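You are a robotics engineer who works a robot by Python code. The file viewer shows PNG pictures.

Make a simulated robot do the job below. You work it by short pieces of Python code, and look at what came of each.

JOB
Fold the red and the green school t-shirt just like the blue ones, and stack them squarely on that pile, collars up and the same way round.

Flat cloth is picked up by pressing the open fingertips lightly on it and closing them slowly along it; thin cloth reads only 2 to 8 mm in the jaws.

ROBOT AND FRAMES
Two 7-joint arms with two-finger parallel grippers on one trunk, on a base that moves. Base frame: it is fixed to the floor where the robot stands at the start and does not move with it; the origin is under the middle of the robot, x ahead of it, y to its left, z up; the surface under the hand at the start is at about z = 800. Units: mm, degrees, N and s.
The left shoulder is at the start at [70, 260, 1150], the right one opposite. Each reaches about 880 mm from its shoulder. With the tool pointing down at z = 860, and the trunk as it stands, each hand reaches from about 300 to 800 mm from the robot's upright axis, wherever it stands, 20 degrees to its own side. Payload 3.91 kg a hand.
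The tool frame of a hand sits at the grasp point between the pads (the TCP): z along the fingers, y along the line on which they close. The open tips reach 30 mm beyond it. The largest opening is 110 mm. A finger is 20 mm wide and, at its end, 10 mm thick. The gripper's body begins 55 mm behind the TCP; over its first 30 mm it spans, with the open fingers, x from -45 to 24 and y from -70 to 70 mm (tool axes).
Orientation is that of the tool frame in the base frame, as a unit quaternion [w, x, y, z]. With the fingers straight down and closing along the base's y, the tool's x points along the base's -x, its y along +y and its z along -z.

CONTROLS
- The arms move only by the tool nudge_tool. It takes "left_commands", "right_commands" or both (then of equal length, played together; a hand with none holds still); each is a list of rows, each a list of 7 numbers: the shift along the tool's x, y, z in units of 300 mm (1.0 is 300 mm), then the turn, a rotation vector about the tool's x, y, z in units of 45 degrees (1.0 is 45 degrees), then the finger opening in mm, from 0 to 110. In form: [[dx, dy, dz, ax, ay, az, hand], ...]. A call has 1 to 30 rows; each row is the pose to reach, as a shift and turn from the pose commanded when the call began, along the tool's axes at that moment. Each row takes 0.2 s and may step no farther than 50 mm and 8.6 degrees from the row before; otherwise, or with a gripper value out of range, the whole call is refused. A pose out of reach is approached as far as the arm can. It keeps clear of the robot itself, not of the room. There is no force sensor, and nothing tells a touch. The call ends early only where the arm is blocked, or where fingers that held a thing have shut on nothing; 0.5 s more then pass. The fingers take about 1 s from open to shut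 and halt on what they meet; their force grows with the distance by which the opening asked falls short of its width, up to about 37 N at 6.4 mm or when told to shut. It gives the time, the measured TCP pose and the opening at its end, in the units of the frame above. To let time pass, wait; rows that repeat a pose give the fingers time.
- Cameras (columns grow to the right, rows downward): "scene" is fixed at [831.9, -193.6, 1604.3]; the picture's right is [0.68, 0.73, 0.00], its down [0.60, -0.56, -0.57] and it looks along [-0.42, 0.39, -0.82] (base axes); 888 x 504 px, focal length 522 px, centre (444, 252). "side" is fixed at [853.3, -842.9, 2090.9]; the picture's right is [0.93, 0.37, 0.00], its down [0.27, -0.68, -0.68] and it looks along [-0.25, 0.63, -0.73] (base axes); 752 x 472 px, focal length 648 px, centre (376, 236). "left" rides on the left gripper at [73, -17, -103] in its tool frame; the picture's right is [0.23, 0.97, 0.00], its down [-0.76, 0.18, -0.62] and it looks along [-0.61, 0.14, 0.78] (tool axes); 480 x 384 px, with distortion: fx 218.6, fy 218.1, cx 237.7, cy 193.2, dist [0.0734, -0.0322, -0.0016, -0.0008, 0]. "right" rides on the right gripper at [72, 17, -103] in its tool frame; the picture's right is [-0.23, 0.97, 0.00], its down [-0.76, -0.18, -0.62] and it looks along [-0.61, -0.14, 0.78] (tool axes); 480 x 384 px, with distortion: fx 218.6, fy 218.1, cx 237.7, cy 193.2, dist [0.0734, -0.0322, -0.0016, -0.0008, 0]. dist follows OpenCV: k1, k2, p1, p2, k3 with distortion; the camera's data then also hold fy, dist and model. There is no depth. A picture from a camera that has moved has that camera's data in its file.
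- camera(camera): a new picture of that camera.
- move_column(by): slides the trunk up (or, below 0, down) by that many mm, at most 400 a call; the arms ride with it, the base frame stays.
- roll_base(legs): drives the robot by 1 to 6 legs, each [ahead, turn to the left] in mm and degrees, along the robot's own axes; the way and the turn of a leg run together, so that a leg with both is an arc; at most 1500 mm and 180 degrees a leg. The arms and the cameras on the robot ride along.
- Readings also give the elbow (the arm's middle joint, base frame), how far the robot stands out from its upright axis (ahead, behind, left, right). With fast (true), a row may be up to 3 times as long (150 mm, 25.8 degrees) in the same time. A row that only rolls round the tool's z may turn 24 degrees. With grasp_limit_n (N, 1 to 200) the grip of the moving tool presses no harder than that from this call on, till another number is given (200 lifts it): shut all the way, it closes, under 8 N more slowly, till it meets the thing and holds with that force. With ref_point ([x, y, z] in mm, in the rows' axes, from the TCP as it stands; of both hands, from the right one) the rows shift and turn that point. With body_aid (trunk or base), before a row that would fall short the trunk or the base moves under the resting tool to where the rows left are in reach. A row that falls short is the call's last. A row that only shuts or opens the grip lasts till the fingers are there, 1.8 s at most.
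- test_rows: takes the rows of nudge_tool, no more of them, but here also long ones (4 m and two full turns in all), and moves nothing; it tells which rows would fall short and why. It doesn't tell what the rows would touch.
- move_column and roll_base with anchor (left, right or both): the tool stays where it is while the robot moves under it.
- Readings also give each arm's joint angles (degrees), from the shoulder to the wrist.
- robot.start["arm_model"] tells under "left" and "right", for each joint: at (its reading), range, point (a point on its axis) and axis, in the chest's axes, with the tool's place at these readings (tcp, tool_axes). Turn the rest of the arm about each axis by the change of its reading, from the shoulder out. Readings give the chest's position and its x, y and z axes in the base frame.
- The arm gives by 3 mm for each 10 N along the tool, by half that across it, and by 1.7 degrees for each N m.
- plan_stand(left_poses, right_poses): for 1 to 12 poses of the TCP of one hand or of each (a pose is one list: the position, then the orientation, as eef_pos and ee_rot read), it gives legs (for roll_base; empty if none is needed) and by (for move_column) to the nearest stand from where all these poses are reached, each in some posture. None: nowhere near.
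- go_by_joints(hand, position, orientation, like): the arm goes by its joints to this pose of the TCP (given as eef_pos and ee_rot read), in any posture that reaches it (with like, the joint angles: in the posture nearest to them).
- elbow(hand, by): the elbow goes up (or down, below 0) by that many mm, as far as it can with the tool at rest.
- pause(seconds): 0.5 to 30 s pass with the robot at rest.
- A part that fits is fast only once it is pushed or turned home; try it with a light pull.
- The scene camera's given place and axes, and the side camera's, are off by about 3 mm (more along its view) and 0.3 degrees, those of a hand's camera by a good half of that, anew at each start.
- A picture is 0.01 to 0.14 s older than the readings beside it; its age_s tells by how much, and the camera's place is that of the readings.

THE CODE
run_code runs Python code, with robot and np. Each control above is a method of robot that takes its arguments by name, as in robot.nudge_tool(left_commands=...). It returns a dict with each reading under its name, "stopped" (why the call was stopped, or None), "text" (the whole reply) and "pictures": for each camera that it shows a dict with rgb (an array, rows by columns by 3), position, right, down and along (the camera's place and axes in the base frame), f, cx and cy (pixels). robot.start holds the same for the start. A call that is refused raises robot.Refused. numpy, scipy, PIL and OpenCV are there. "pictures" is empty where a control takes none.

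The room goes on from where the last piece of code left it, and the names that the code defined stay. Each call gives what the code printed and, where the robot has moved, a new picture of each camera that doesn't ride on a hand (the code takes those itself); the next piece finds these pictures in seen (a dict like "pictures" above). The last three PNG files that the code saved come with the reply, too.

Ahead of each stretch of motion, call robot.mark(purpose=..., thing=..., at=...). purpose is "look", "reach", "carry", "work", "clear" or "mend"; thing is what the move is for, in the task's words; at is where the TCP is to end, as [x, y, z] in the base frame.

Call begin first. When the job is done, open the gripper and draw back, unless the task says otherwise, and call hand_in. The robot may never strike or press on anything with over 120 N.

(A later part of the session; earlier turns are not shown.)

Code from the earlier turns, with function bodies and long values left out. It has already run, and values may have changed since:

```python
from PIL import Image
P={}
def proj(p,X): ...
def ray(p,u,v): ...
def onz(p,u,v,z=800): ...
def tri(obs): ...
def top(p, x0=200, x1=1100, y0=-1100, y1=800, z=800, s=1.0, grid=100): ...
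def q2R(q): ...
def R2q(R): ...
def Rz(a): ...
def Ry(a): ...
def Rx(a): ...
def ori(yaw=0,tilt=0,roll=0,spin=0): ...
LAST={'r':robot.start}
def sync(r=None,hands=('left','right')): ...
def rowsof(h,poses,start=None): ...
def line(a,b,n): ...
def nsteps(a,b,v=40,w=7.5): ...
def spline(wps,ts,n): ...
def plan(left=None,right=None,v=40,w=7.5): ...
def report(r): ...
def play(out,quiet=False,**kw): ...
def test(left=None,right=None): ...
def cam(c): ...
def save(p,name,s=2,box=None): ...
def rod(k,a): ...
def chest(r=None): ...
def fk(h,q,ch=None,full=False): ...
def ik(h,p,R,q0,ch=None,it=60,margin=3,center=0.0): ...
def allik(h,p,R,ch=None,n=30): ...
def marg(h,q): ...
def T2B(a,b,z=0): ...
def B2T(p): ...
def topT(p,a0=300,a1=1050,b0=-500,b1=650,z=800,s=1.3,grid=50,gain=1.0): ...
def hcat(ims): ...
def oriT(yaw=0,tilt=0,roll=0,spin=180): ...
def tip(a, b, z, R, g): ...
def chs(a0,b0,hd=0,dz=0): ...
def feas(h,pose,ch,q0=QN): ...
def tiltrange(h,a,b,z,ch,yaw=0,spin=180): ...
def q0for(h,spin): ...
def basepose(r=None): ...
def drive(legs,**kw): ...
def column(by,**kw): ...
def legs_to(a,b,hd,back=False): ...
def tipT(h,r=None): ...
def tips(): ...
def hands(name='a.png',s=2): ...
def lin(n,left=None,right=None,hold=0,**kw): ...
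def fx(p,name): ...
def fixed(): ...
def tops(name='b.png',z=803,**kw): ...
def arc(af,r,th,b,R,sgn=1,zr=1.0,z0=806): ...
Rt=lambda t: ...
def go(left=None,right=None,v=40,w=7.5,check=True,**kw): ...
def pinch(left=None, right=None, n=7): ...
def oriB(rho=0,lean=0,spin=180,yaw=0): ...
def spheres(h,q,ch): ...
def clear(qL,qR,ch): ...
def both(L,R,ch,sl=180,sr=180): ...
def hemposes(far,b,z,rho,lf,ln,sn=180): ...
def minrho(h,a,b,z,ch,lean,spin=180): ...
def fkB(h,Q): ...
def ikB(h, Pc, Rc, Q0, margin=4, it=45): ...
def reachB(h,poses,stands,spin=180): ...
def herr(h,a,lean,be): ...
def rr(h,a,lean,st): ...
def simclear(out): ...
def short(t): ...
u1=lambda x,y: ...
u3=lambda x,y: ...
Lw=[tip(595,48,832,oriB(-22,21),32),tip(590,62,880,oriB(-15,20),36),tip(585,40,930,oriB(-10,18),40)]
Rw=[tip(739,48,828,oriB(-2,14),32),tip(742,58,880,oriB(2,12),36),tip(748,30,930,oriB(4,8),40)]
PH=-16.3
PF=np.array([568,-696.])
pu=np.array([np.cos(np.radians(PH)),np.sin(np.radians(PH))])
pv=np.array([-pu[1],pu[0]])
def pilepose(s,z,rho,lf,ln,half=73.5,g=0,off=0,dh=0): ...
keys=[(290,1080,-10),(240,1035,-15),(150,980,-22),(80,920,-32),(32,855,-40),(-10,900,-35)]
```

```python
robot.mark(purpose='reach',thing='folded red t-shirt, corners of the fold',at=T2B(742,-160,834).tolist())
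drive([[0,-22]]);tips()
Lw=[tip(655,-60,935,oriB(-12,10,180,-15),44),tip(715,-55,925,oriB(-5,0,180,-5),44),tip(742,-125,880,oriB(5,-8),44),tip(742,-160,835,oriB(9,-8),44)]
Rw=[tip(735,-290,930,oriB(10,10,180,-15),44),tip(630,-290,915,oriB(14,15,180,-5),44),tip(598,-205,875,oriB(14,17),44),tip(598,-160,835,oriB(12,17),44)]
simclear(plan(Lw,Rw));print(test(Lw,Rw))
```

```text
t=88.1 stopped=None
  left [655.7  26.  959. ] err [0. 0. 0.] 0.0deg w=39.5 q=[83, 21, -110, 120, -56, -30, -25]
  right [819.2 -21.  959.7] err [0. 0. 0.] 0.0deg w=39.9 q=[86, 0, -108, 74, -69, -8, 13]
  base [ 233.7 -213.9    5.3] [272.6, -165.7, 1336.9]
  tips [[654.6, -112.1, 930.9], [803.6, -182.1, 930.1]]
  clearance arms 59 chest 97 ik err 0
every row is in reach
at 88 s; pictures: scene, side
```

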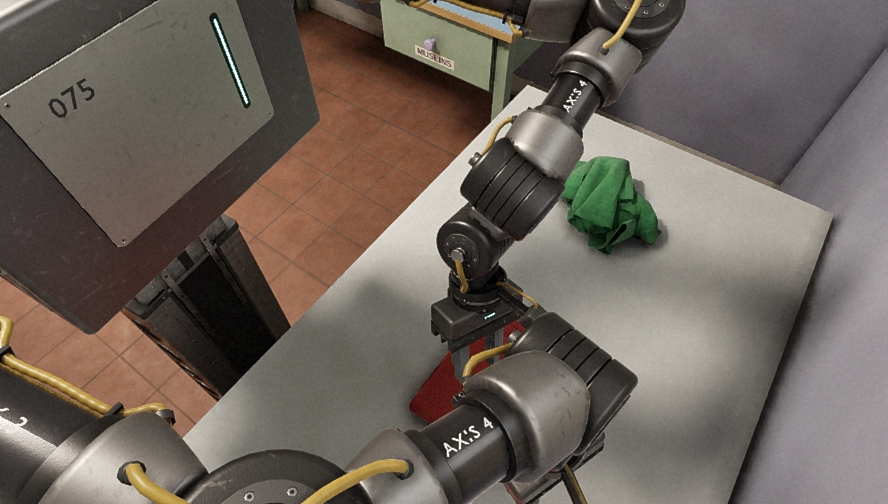

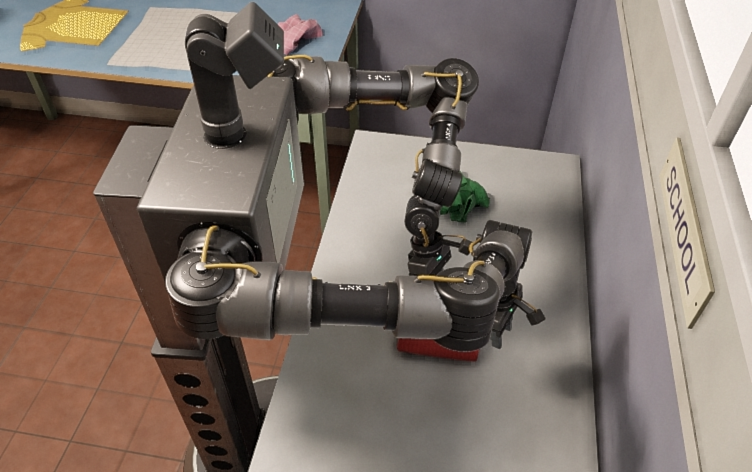

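```python
go(Lw,Rw,v=[40,40,35,22]);tips();hands()
hcat([topT(P['left'],520,800,-250,-50,812,3,gain=1.6),topT(P['right'],520,800,-250,-50,812,3,gain=1.6)]).save('b.png')
```

```text
t=91.7 stopped=None
  left [764.3 -11.1 863.7] err [ 0.3  2.8 -0.6] 0.3deg w=43.8 q=[76, -18, -124, 42, -72, 14, -30]
  right [610.2 -43.8 863.9] err [-0.2  2.4  0.8] 0.3deg w=43.8 q=[70, -3, -117, 107, -67, -47, 25]
  tips [[742.9, -157.4, 834.3], [598.2, -157.5, 835.8]]
at 92 s; pictures: scene, side, a.png, b.png
```

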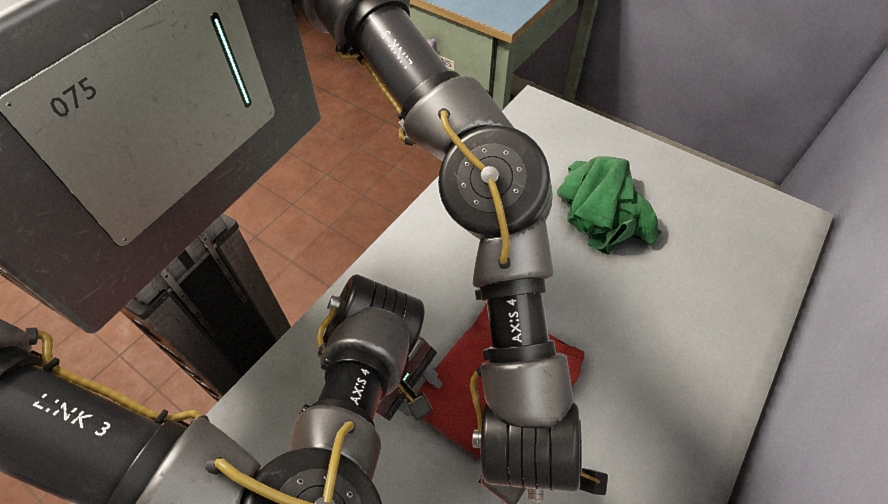

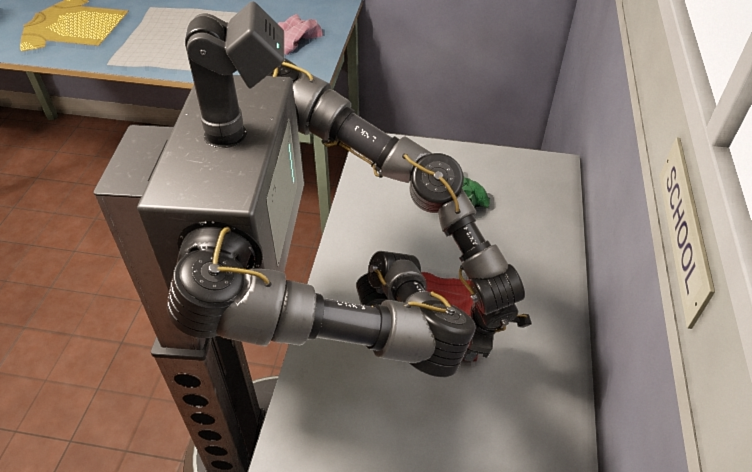

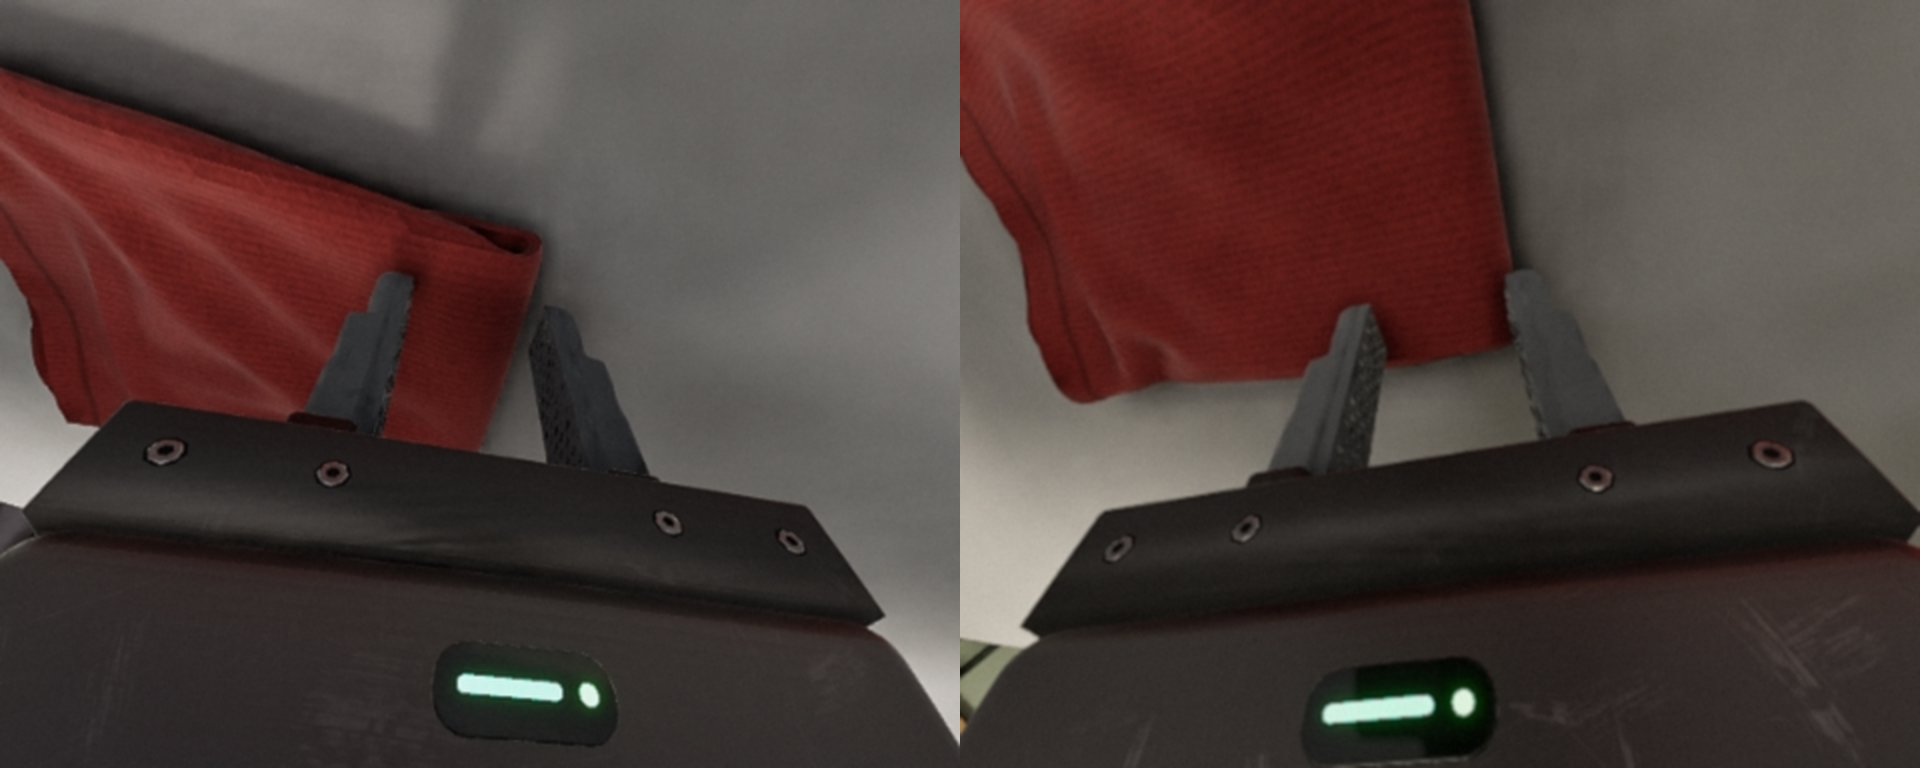

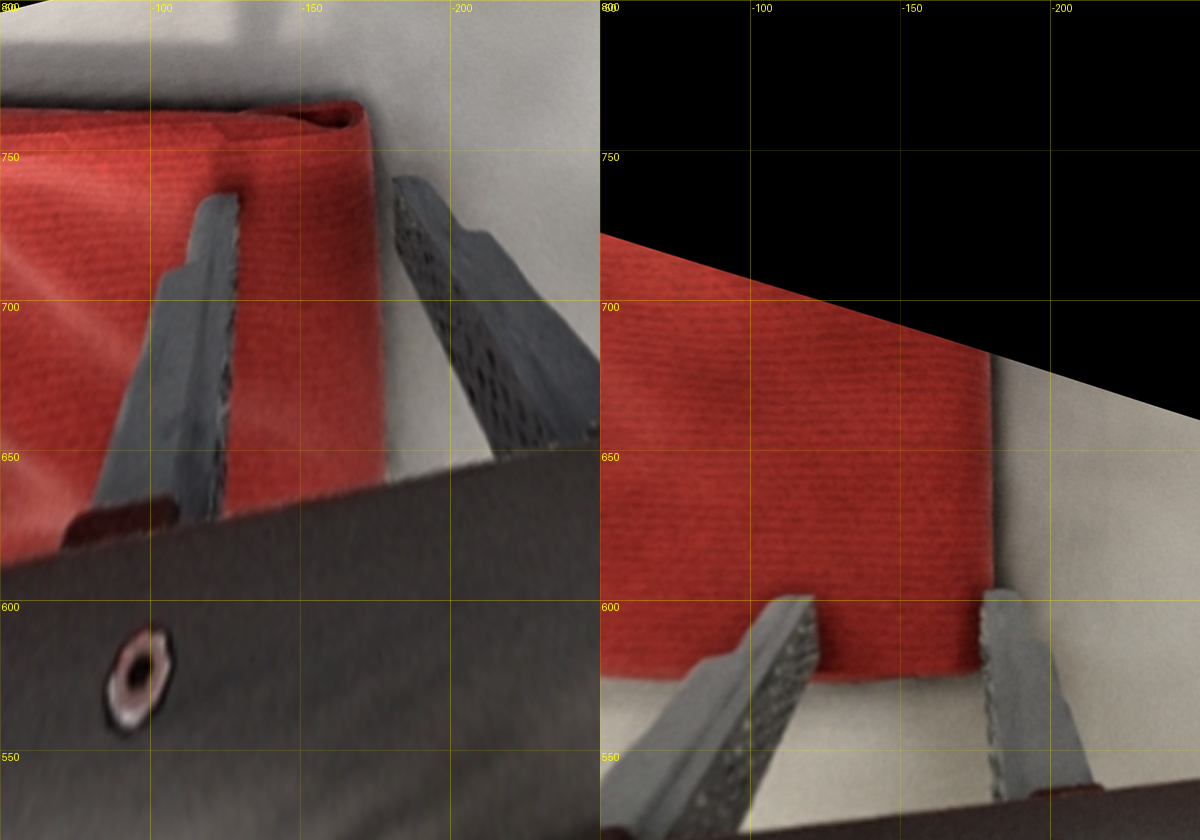

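```python
LAST['r']=robot.camera(camera='left') if False else LAST['r']
sync()
go([tip(744,-156,815,oriB(9,-8),44),tip(744,-156,803.5,oriB(9,-8),44)],[tip(597,-163,818,oriB(12,17),44),tip(597,-163,806,oriB(12,17),44)],v=[15,7]);tips()
pinch(left=tip(744,-138,802,oriB(9,-8),0),right=tip(597,-145,804,oriB(12,17),0),n=6);tips()
hands()
```

```text
t=92.8 stopped=None
  left [764.7 -10.2 835.3] err [-0.5 -0.6  2.5] 0.3deg w=43.8 q=[71, -23, -131, 30, -69, 19, -35]
  right [609.5 -49.5 837.2] err [-0.5 -0.1  3.1] 0.5deg w=43.4 q=[66, -2, -119, 104, -62, -50, 20]
  tips [[743.3, -156.4, 806.0], [596.7, -163.2, 809.2]]
t=99.4 stopped=None
  left [761.1   5.6 836.4] err [-0.5 -2.4  5.1] 0.4deg w=7.7 q=[72, -19, -127, 36, -70, 15, -34]
  right [605.5 -33.2 835. ] err [-1.  -1.5  2.9] 0.6deg w=8.0 q=[66, -4, -118, 101, -61, -49, 19]
  tips [[742.8, -140.2, 807.1], [596.0, -146.2, 807.0]]
at 101 s; pictures: scene, side, a.png
```

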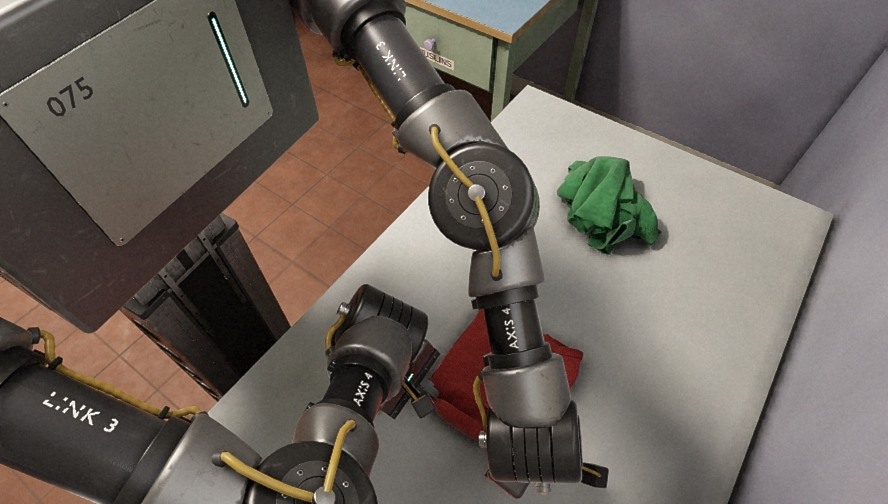

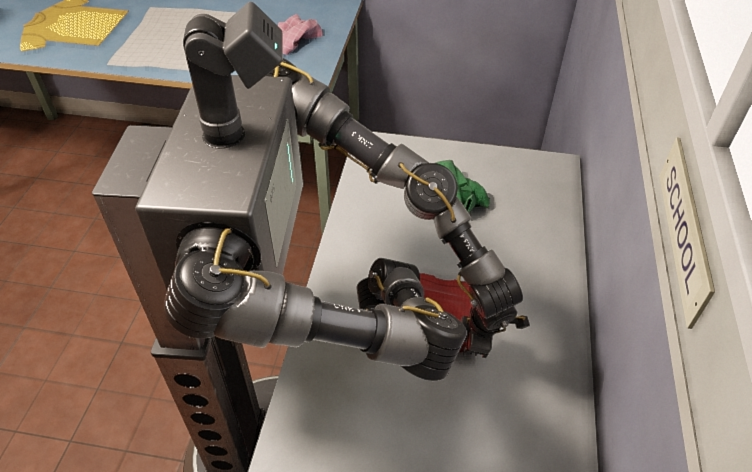

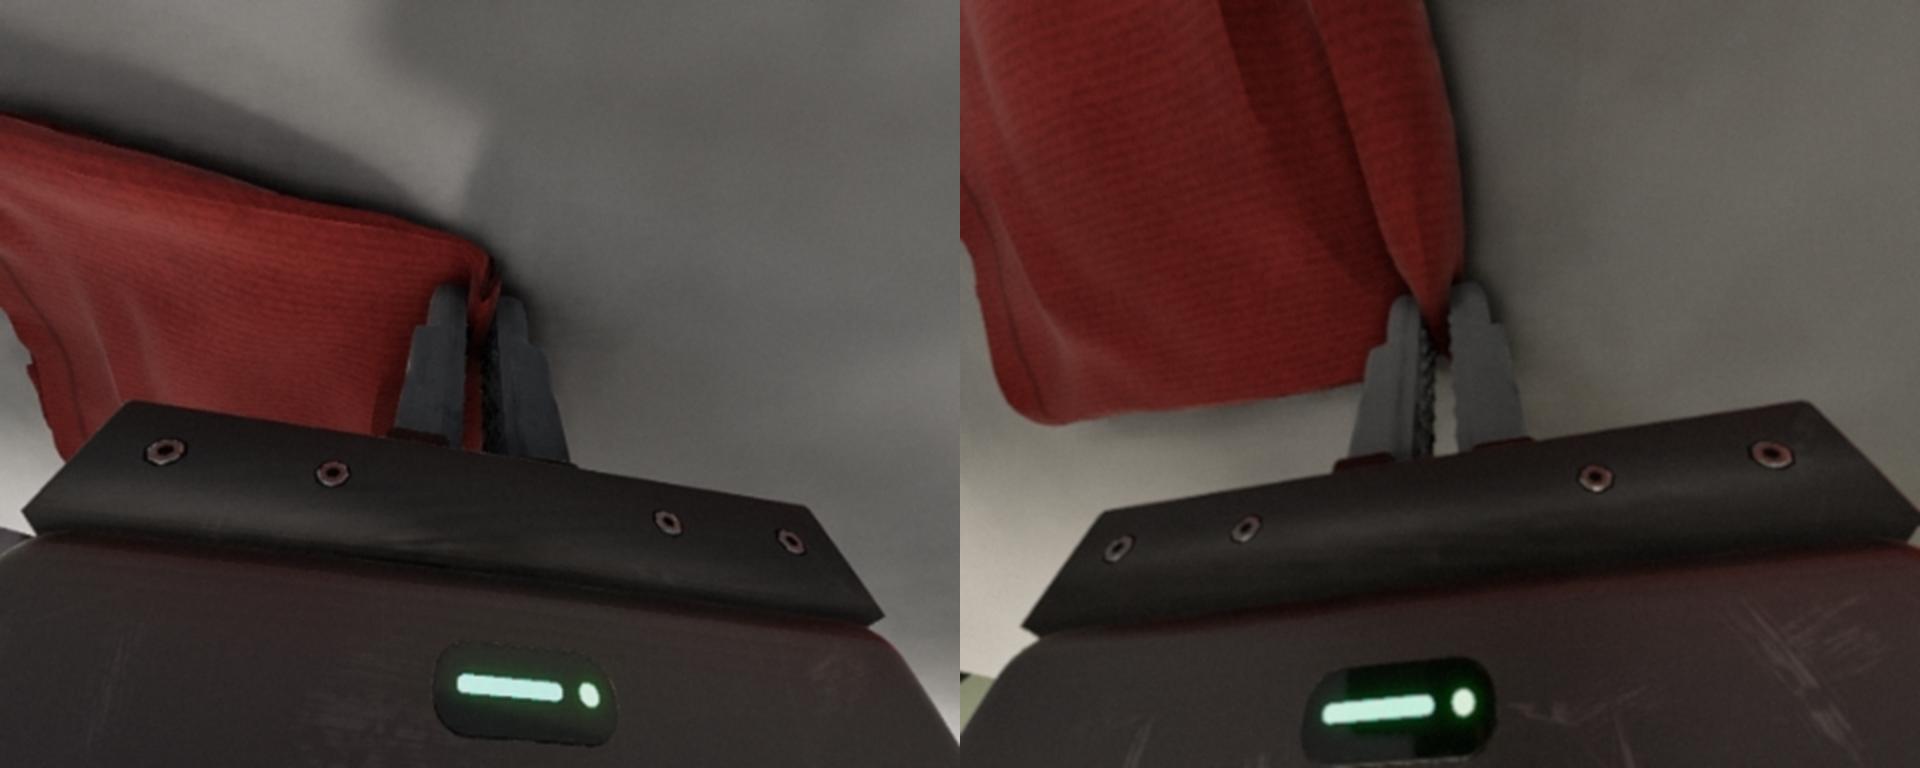

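```python
robot.mark(purpose='carry',thing='folded red t-shirt',at=T2B(*(PF+32*pu+73*pv),875).tolist())
Lw=[tip(744,b,z,oriB(r,-8),0) for b,z,r in((-136,840,9),(-122,930,8))]
Rw=[tip(597,b-6,z,oriB(r,17),0) for b,z,r in((-136,840,12),(-122,930,12))]
go(Lw,Rw,v=[15,25]);tips();hands()
def zoom(name='b.png',sb=(240,150,720,504),db=(280,200,600,472),H=760):
    S,D=fixed();ims=[]
    for p,b in((S,sb),(D,db)):
        im=Image.fromarray(p['rgb']).crop(b);ims.append(im.resize((int(im.width*H/im.height),H),Image.LANCZOS))
    hcat(ims).save(name);return S,D
zoom()
```

```text
t=104.3 stopped=None
  left [757.6  23.4 959.7] err [-0.7 -0.8  0.3] 0.4deg w=7.0 q=[90, -8, -121, 68, -72, 17, -19]
  right [602.1 -14.1 957.7] err [-1.   1.  -0.4] 0.1deg w=7.0 q=[86, -13, -116, 115, -72, -34, 45]
  tips [[743.0, -122.5, 930.3], [596.3, -126.9, 929.6]]
at 108 s; pictures: scene, side, a.png, b.png
```

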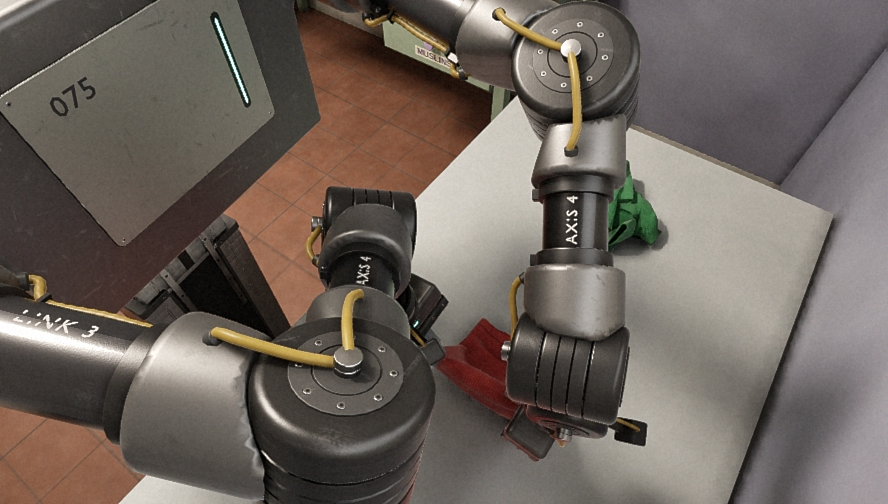

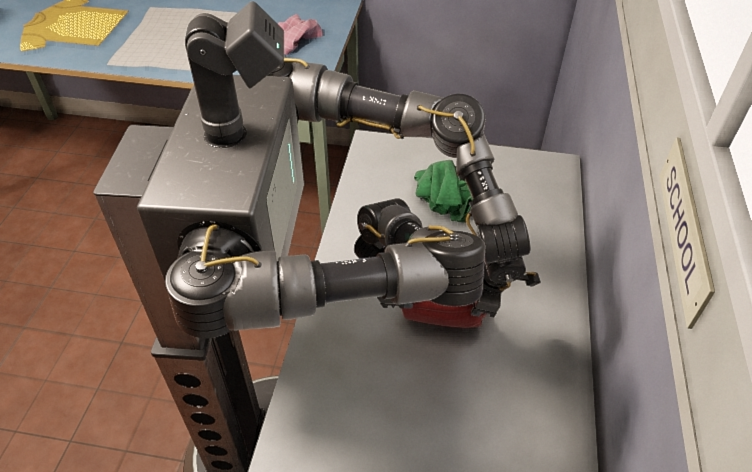

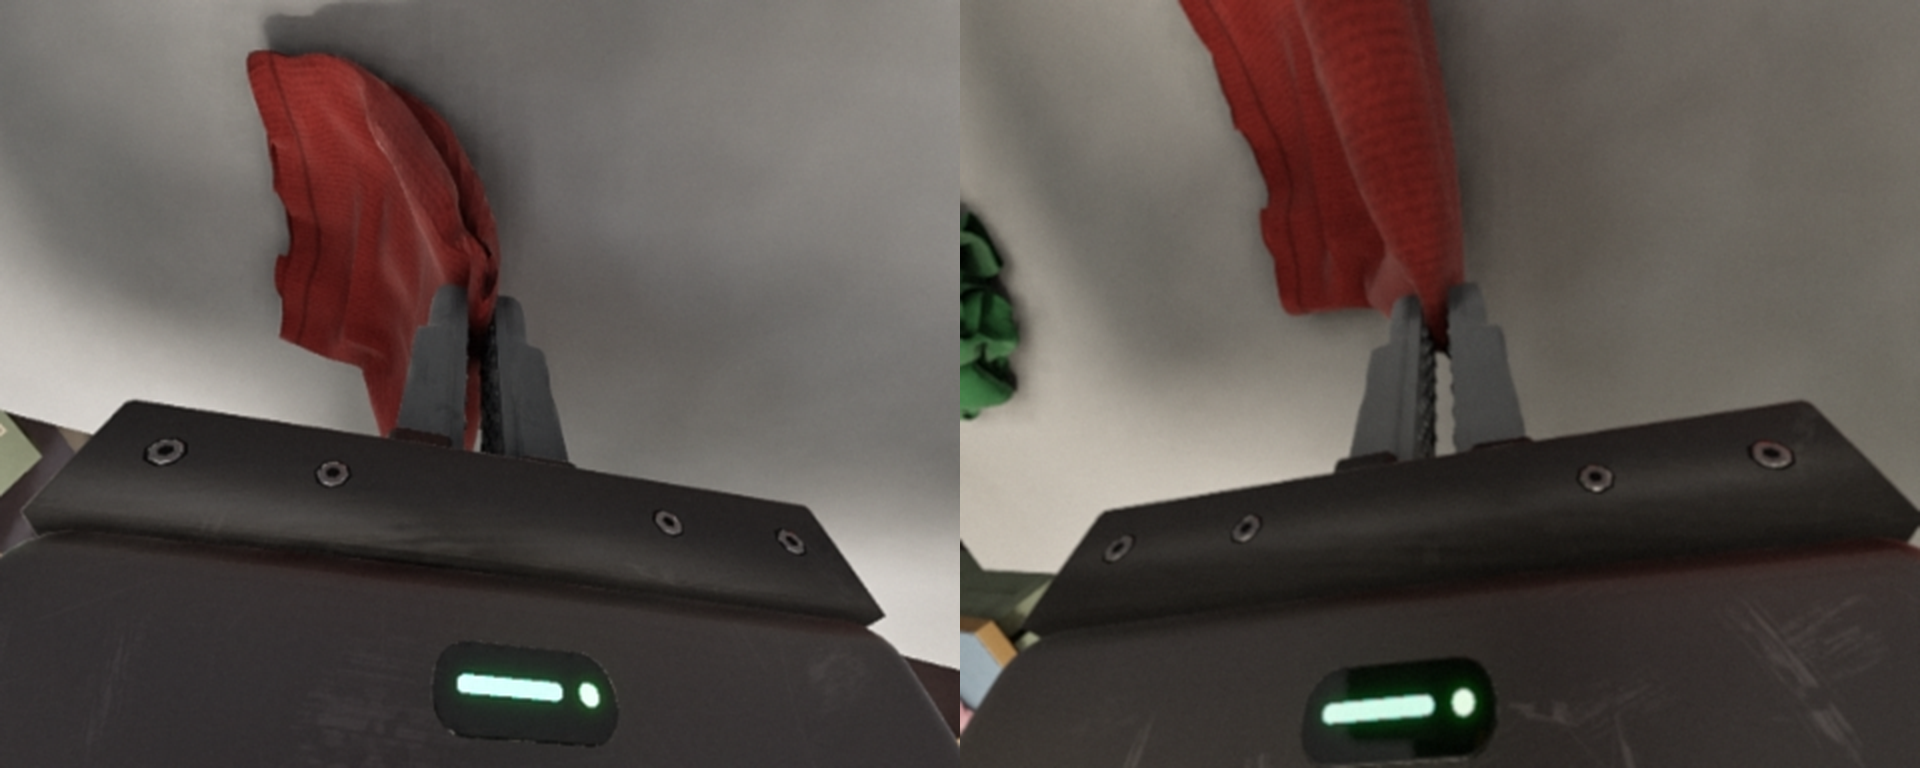

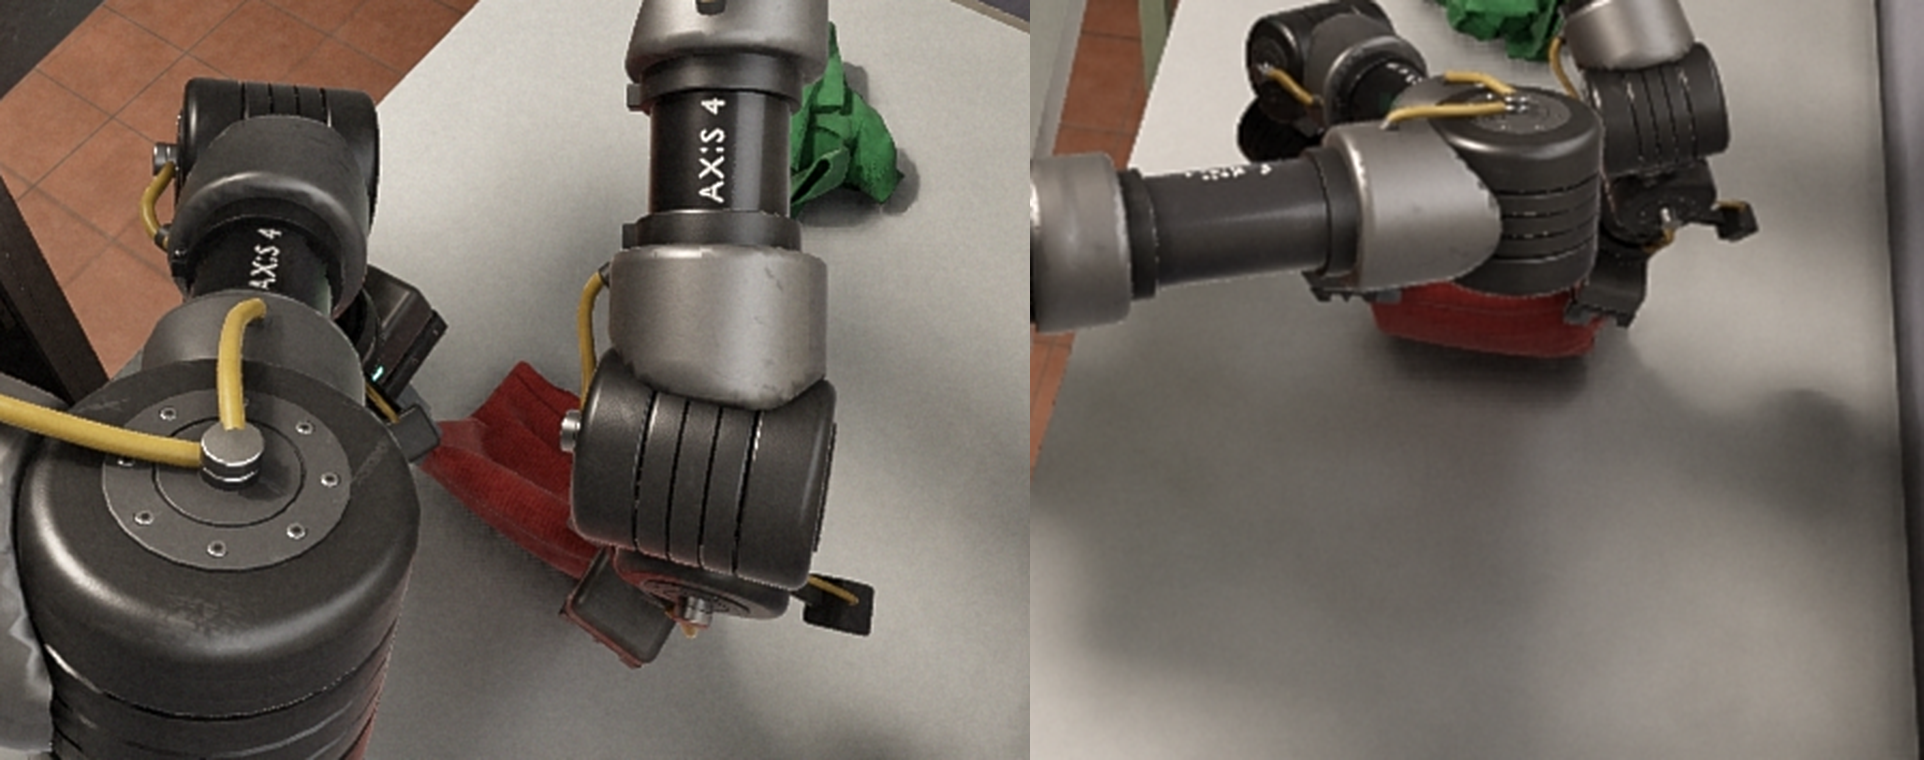

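```python
def pair(ca,cb,z,yaw,rho,lf=-8,ln=17,half=73.5,g=0,rho2=None):
    v=np.array([np.cos(np.radians(yaw)),np.sin(np.radians(yaw))]);c=np.array([ca,cb],float)
    return tip(*(c+half*v),z,oriB(rho,lf,180,yaw),g),tip(*(c-half*v),z,oriB(rho if rho2 is None else rho2,ln,180,yaw),g)
def gop(ps,**kw): return go([p[0] for p in ps],[p[1] for p in ps],**kw)
ps=[pair(670.5,-115,1010,2,6,rho2=10),pair(675,-115,1065,8,4,rho2=8),pair(700,-135,1090,45,0),pair(735,-165,1090,98,-5)]
simclear(plan([p[0] for p in ps],[p[1] for p in ps],v=25,w=6))
gop(ps,v=25,w=6);tips();hands();zoom(sb=(340,200,820,504),db=(300,150,620,422))
```

```text
clearance arms 56 chest 102 ik err 0
t=115.9 stopped=None
  left [ 725.2   55.6 1119.4] err [ 0.3 -0.3 -0.2] 0.2deg w=6.6 q=[106, 17, -104, 109, -68, 6, 95]
  right [ 776.9  -92.9 1118.1] err [-1.2  2.  -0.5] 0.2deg w=7.0 q=[107, 22, -109, 110, -56, 7, -94]
  tips [[725.0, -92.5, 1089.8], [744.5, -235.6, 1089.5]]
at 119 s; pictures: scene, side, a.png
```

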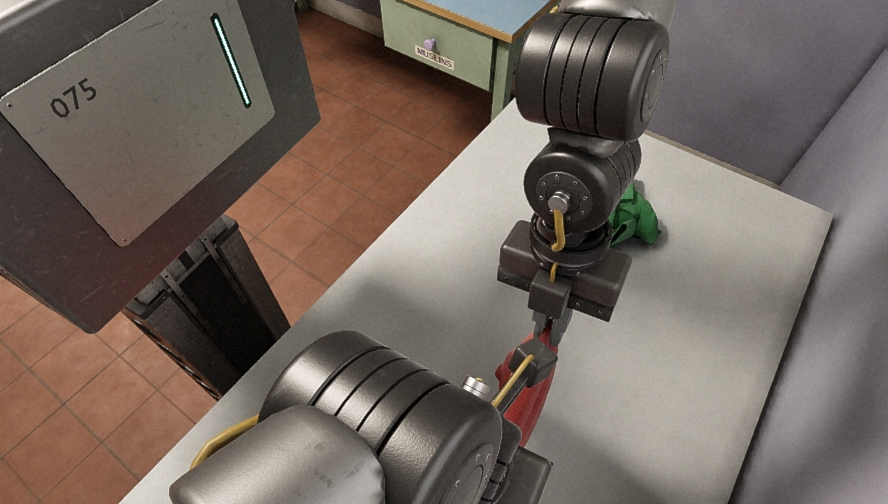

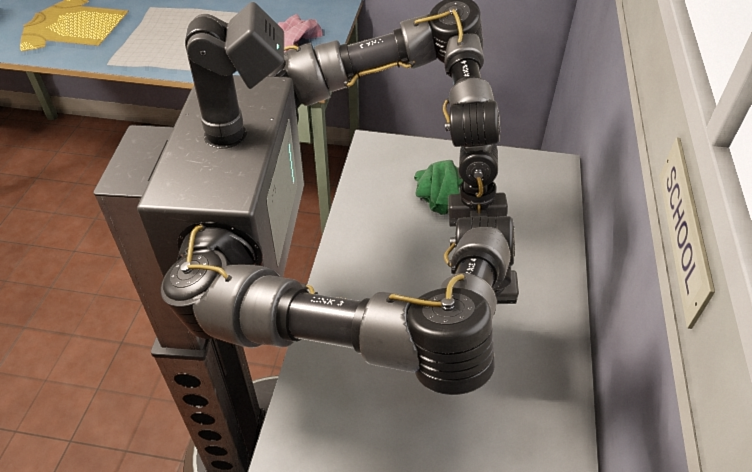

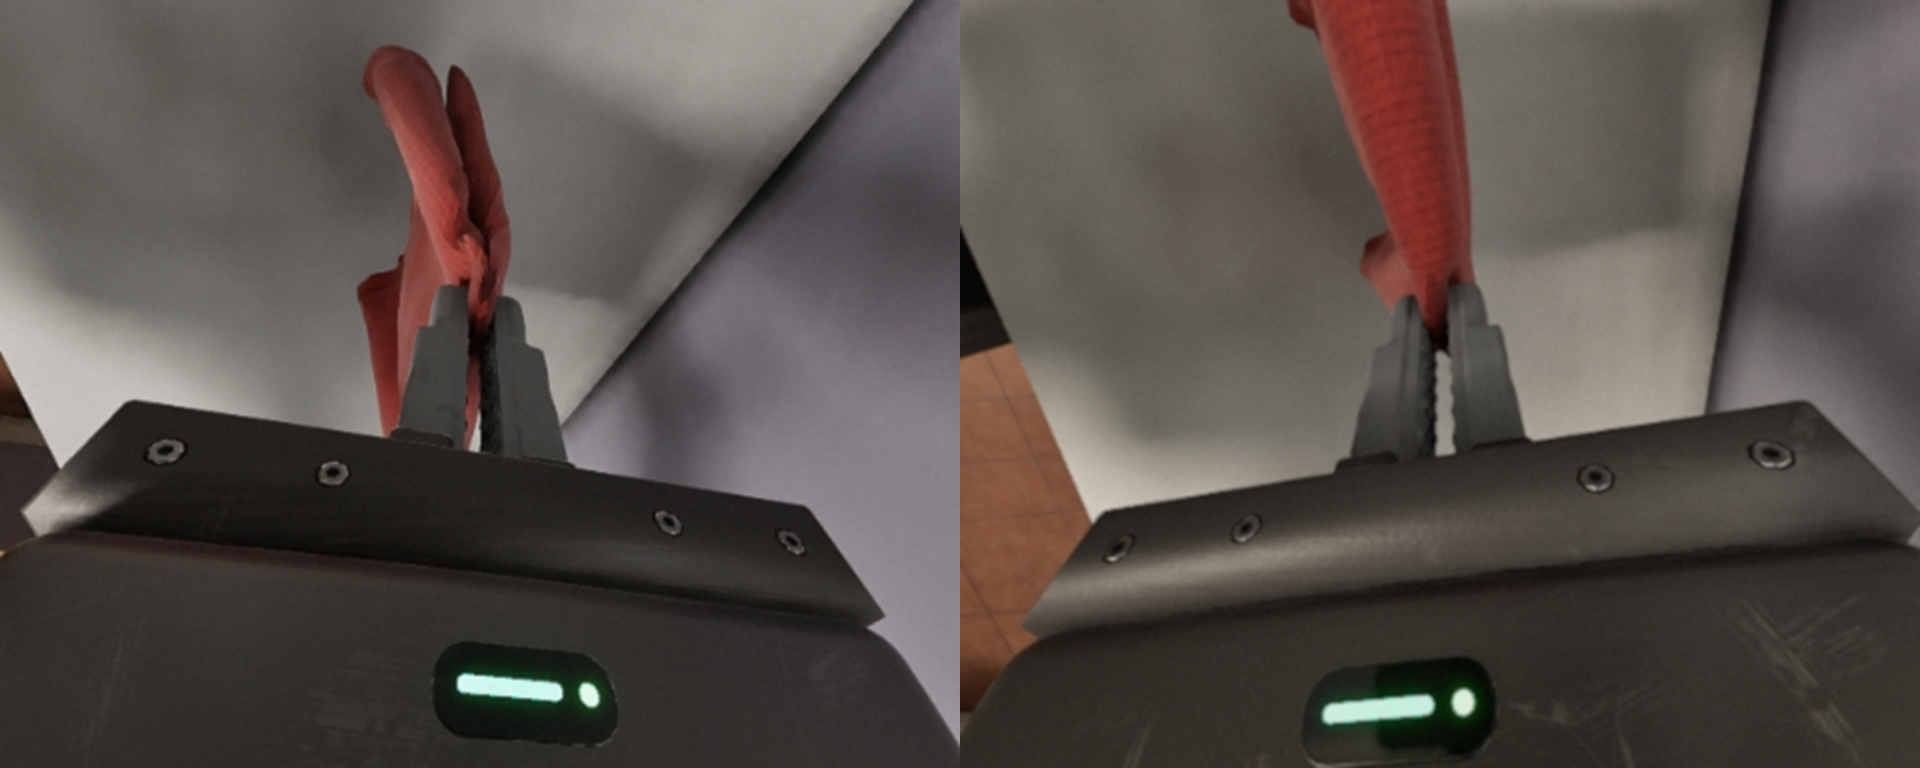

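```python
L=legs_to(165,-520,-21,back=True);print(L)
drive(L);tips();hands()
hcat([topT(P['left'],480,900,-920,-540,832,2.2,gain=1.5),topT(P['right'],480,900,-920,-540,832,2.2,gain=1.5)]).save('b.png')
```

```text
[[0, np.float64(72.04451073101714)], [np.float64(-313.70285950235916), 0], [0, np.float64(-98.34451073101714)]]
t=128.2 stopped=None
  left [ 765.6 -473.6 1119.9] err [0. 0. 0.] 0.0deg w=6.3 q=[106, 17, -104, 109, -68, 6, 94]
  right [ 751.  -630.2 1118.3] err [0. 0. 0.] 0.0deg w=6.6 q=[107, 22, -109, 110, -56, 7, -94]
  base [ 161.3 -531.1  -18.8] [262.9, -485.4, 1336.2]
  tips [[658.1, -620.3, 1090.3], [616.4, -758.6, 1089.7]]
at 130 s; pictures: scene, side, a.png, b.png
```

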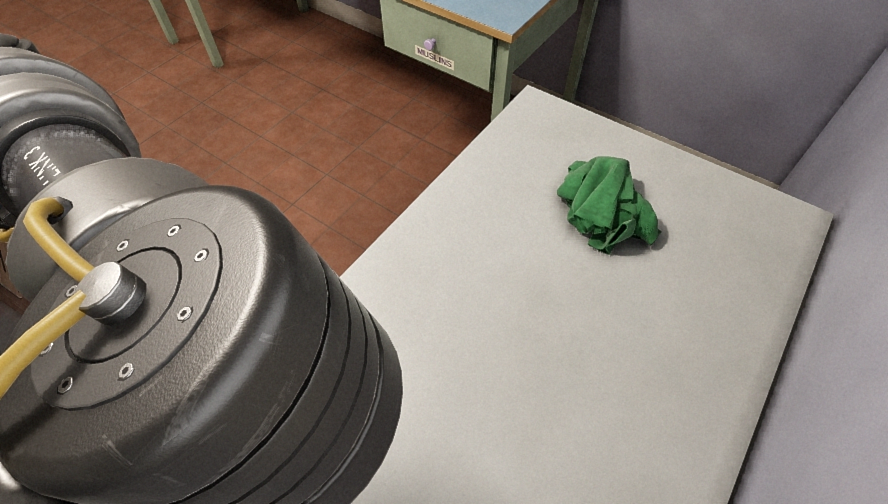

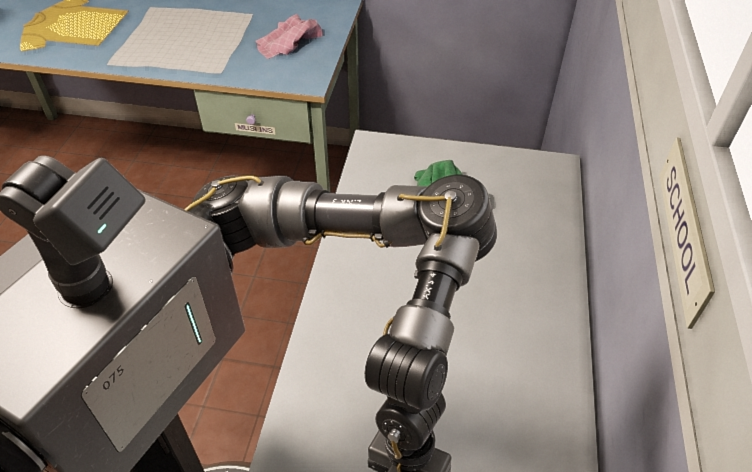

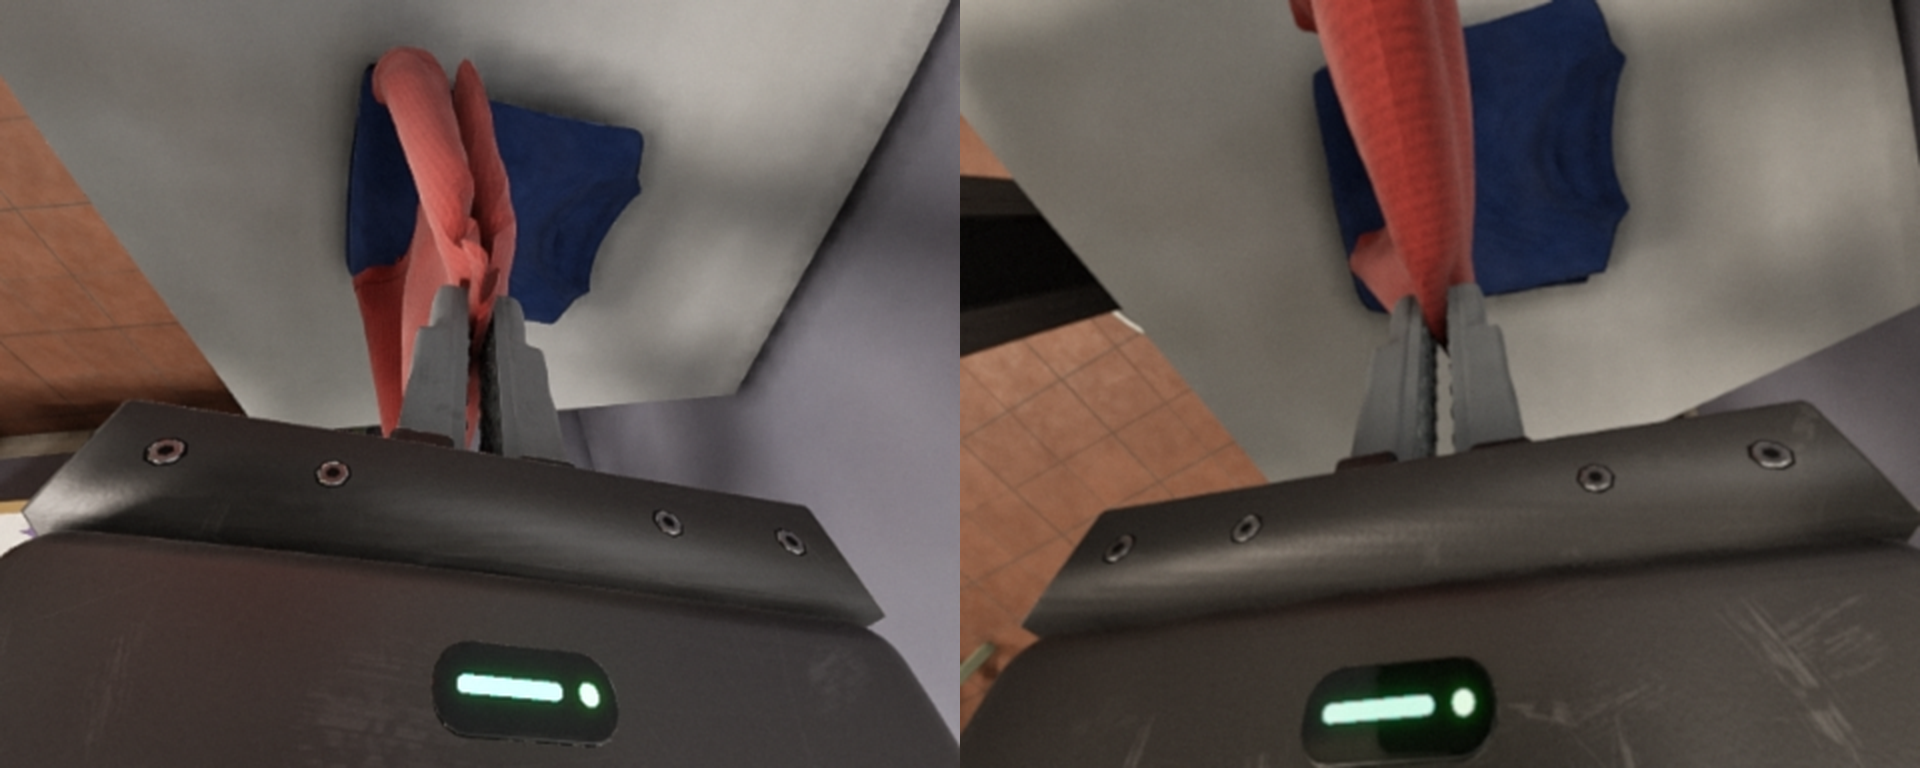

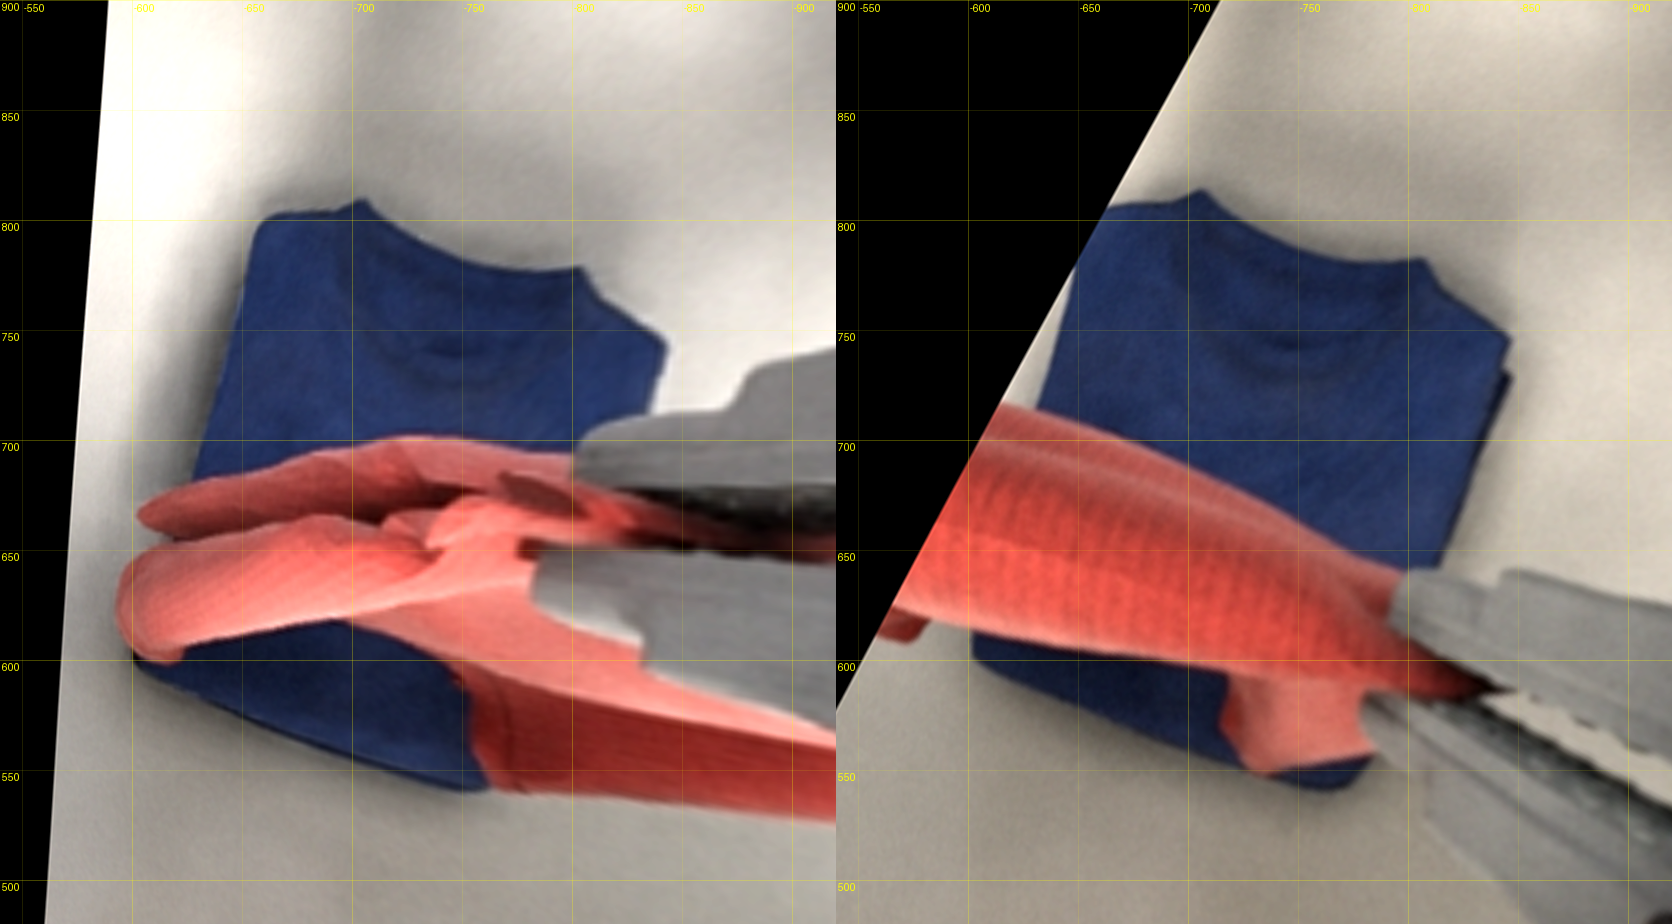

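```python
PH=-16.1;PF=np.array([567,-693.]);pu=np.array([np.cos(np.radians(PH)),np.sin(np.radians(PH))]);pv=np.array([-pu[1],pu[0]])
def pp(s,z,rho,off=0,dh=0,g=0,half=73,lf=-8,ln=17):
    c=PF+s*pu+off*pv;return pair(c[0],c[1],z,PH+90+dh,rho,lf,ln,half,g)
ps=[pp(200,1092,-10),pp(285,1080,-14),pp(285,1042,-15),pp(235,1025,-17),pp(185,1000,-20),pp(130,958,-26),pp(85,910,-33),pp(54,868,-40)]
simclear(plan([p[0] for p in ps],[p[1] for p in ps],v=22))
gop(ps[:4],v=[35,30,18,18]);tips();hands()
```

```text
clearance arms 58 chest 129 ik err 0
t=133.3 stopped=None
  left [ 924.4 -509.  1053.8] err [-0.3 -0.1  0.4] 0.3deg w=6.3 q=[98, 7, -114, 73, -57, 1, 70]
  right [ 911.6 -668.2 1053. ] err [-0.3 -0.9  0.6] 0.2deg w=6.6 q=[98, 16, -116, 76, -45, 7, -121]
  tips [[812.7, -688.0, 1025.4], [772.1, -829.1, 1025.6]]
at 133 s; pictures: scene, side, a.png
```

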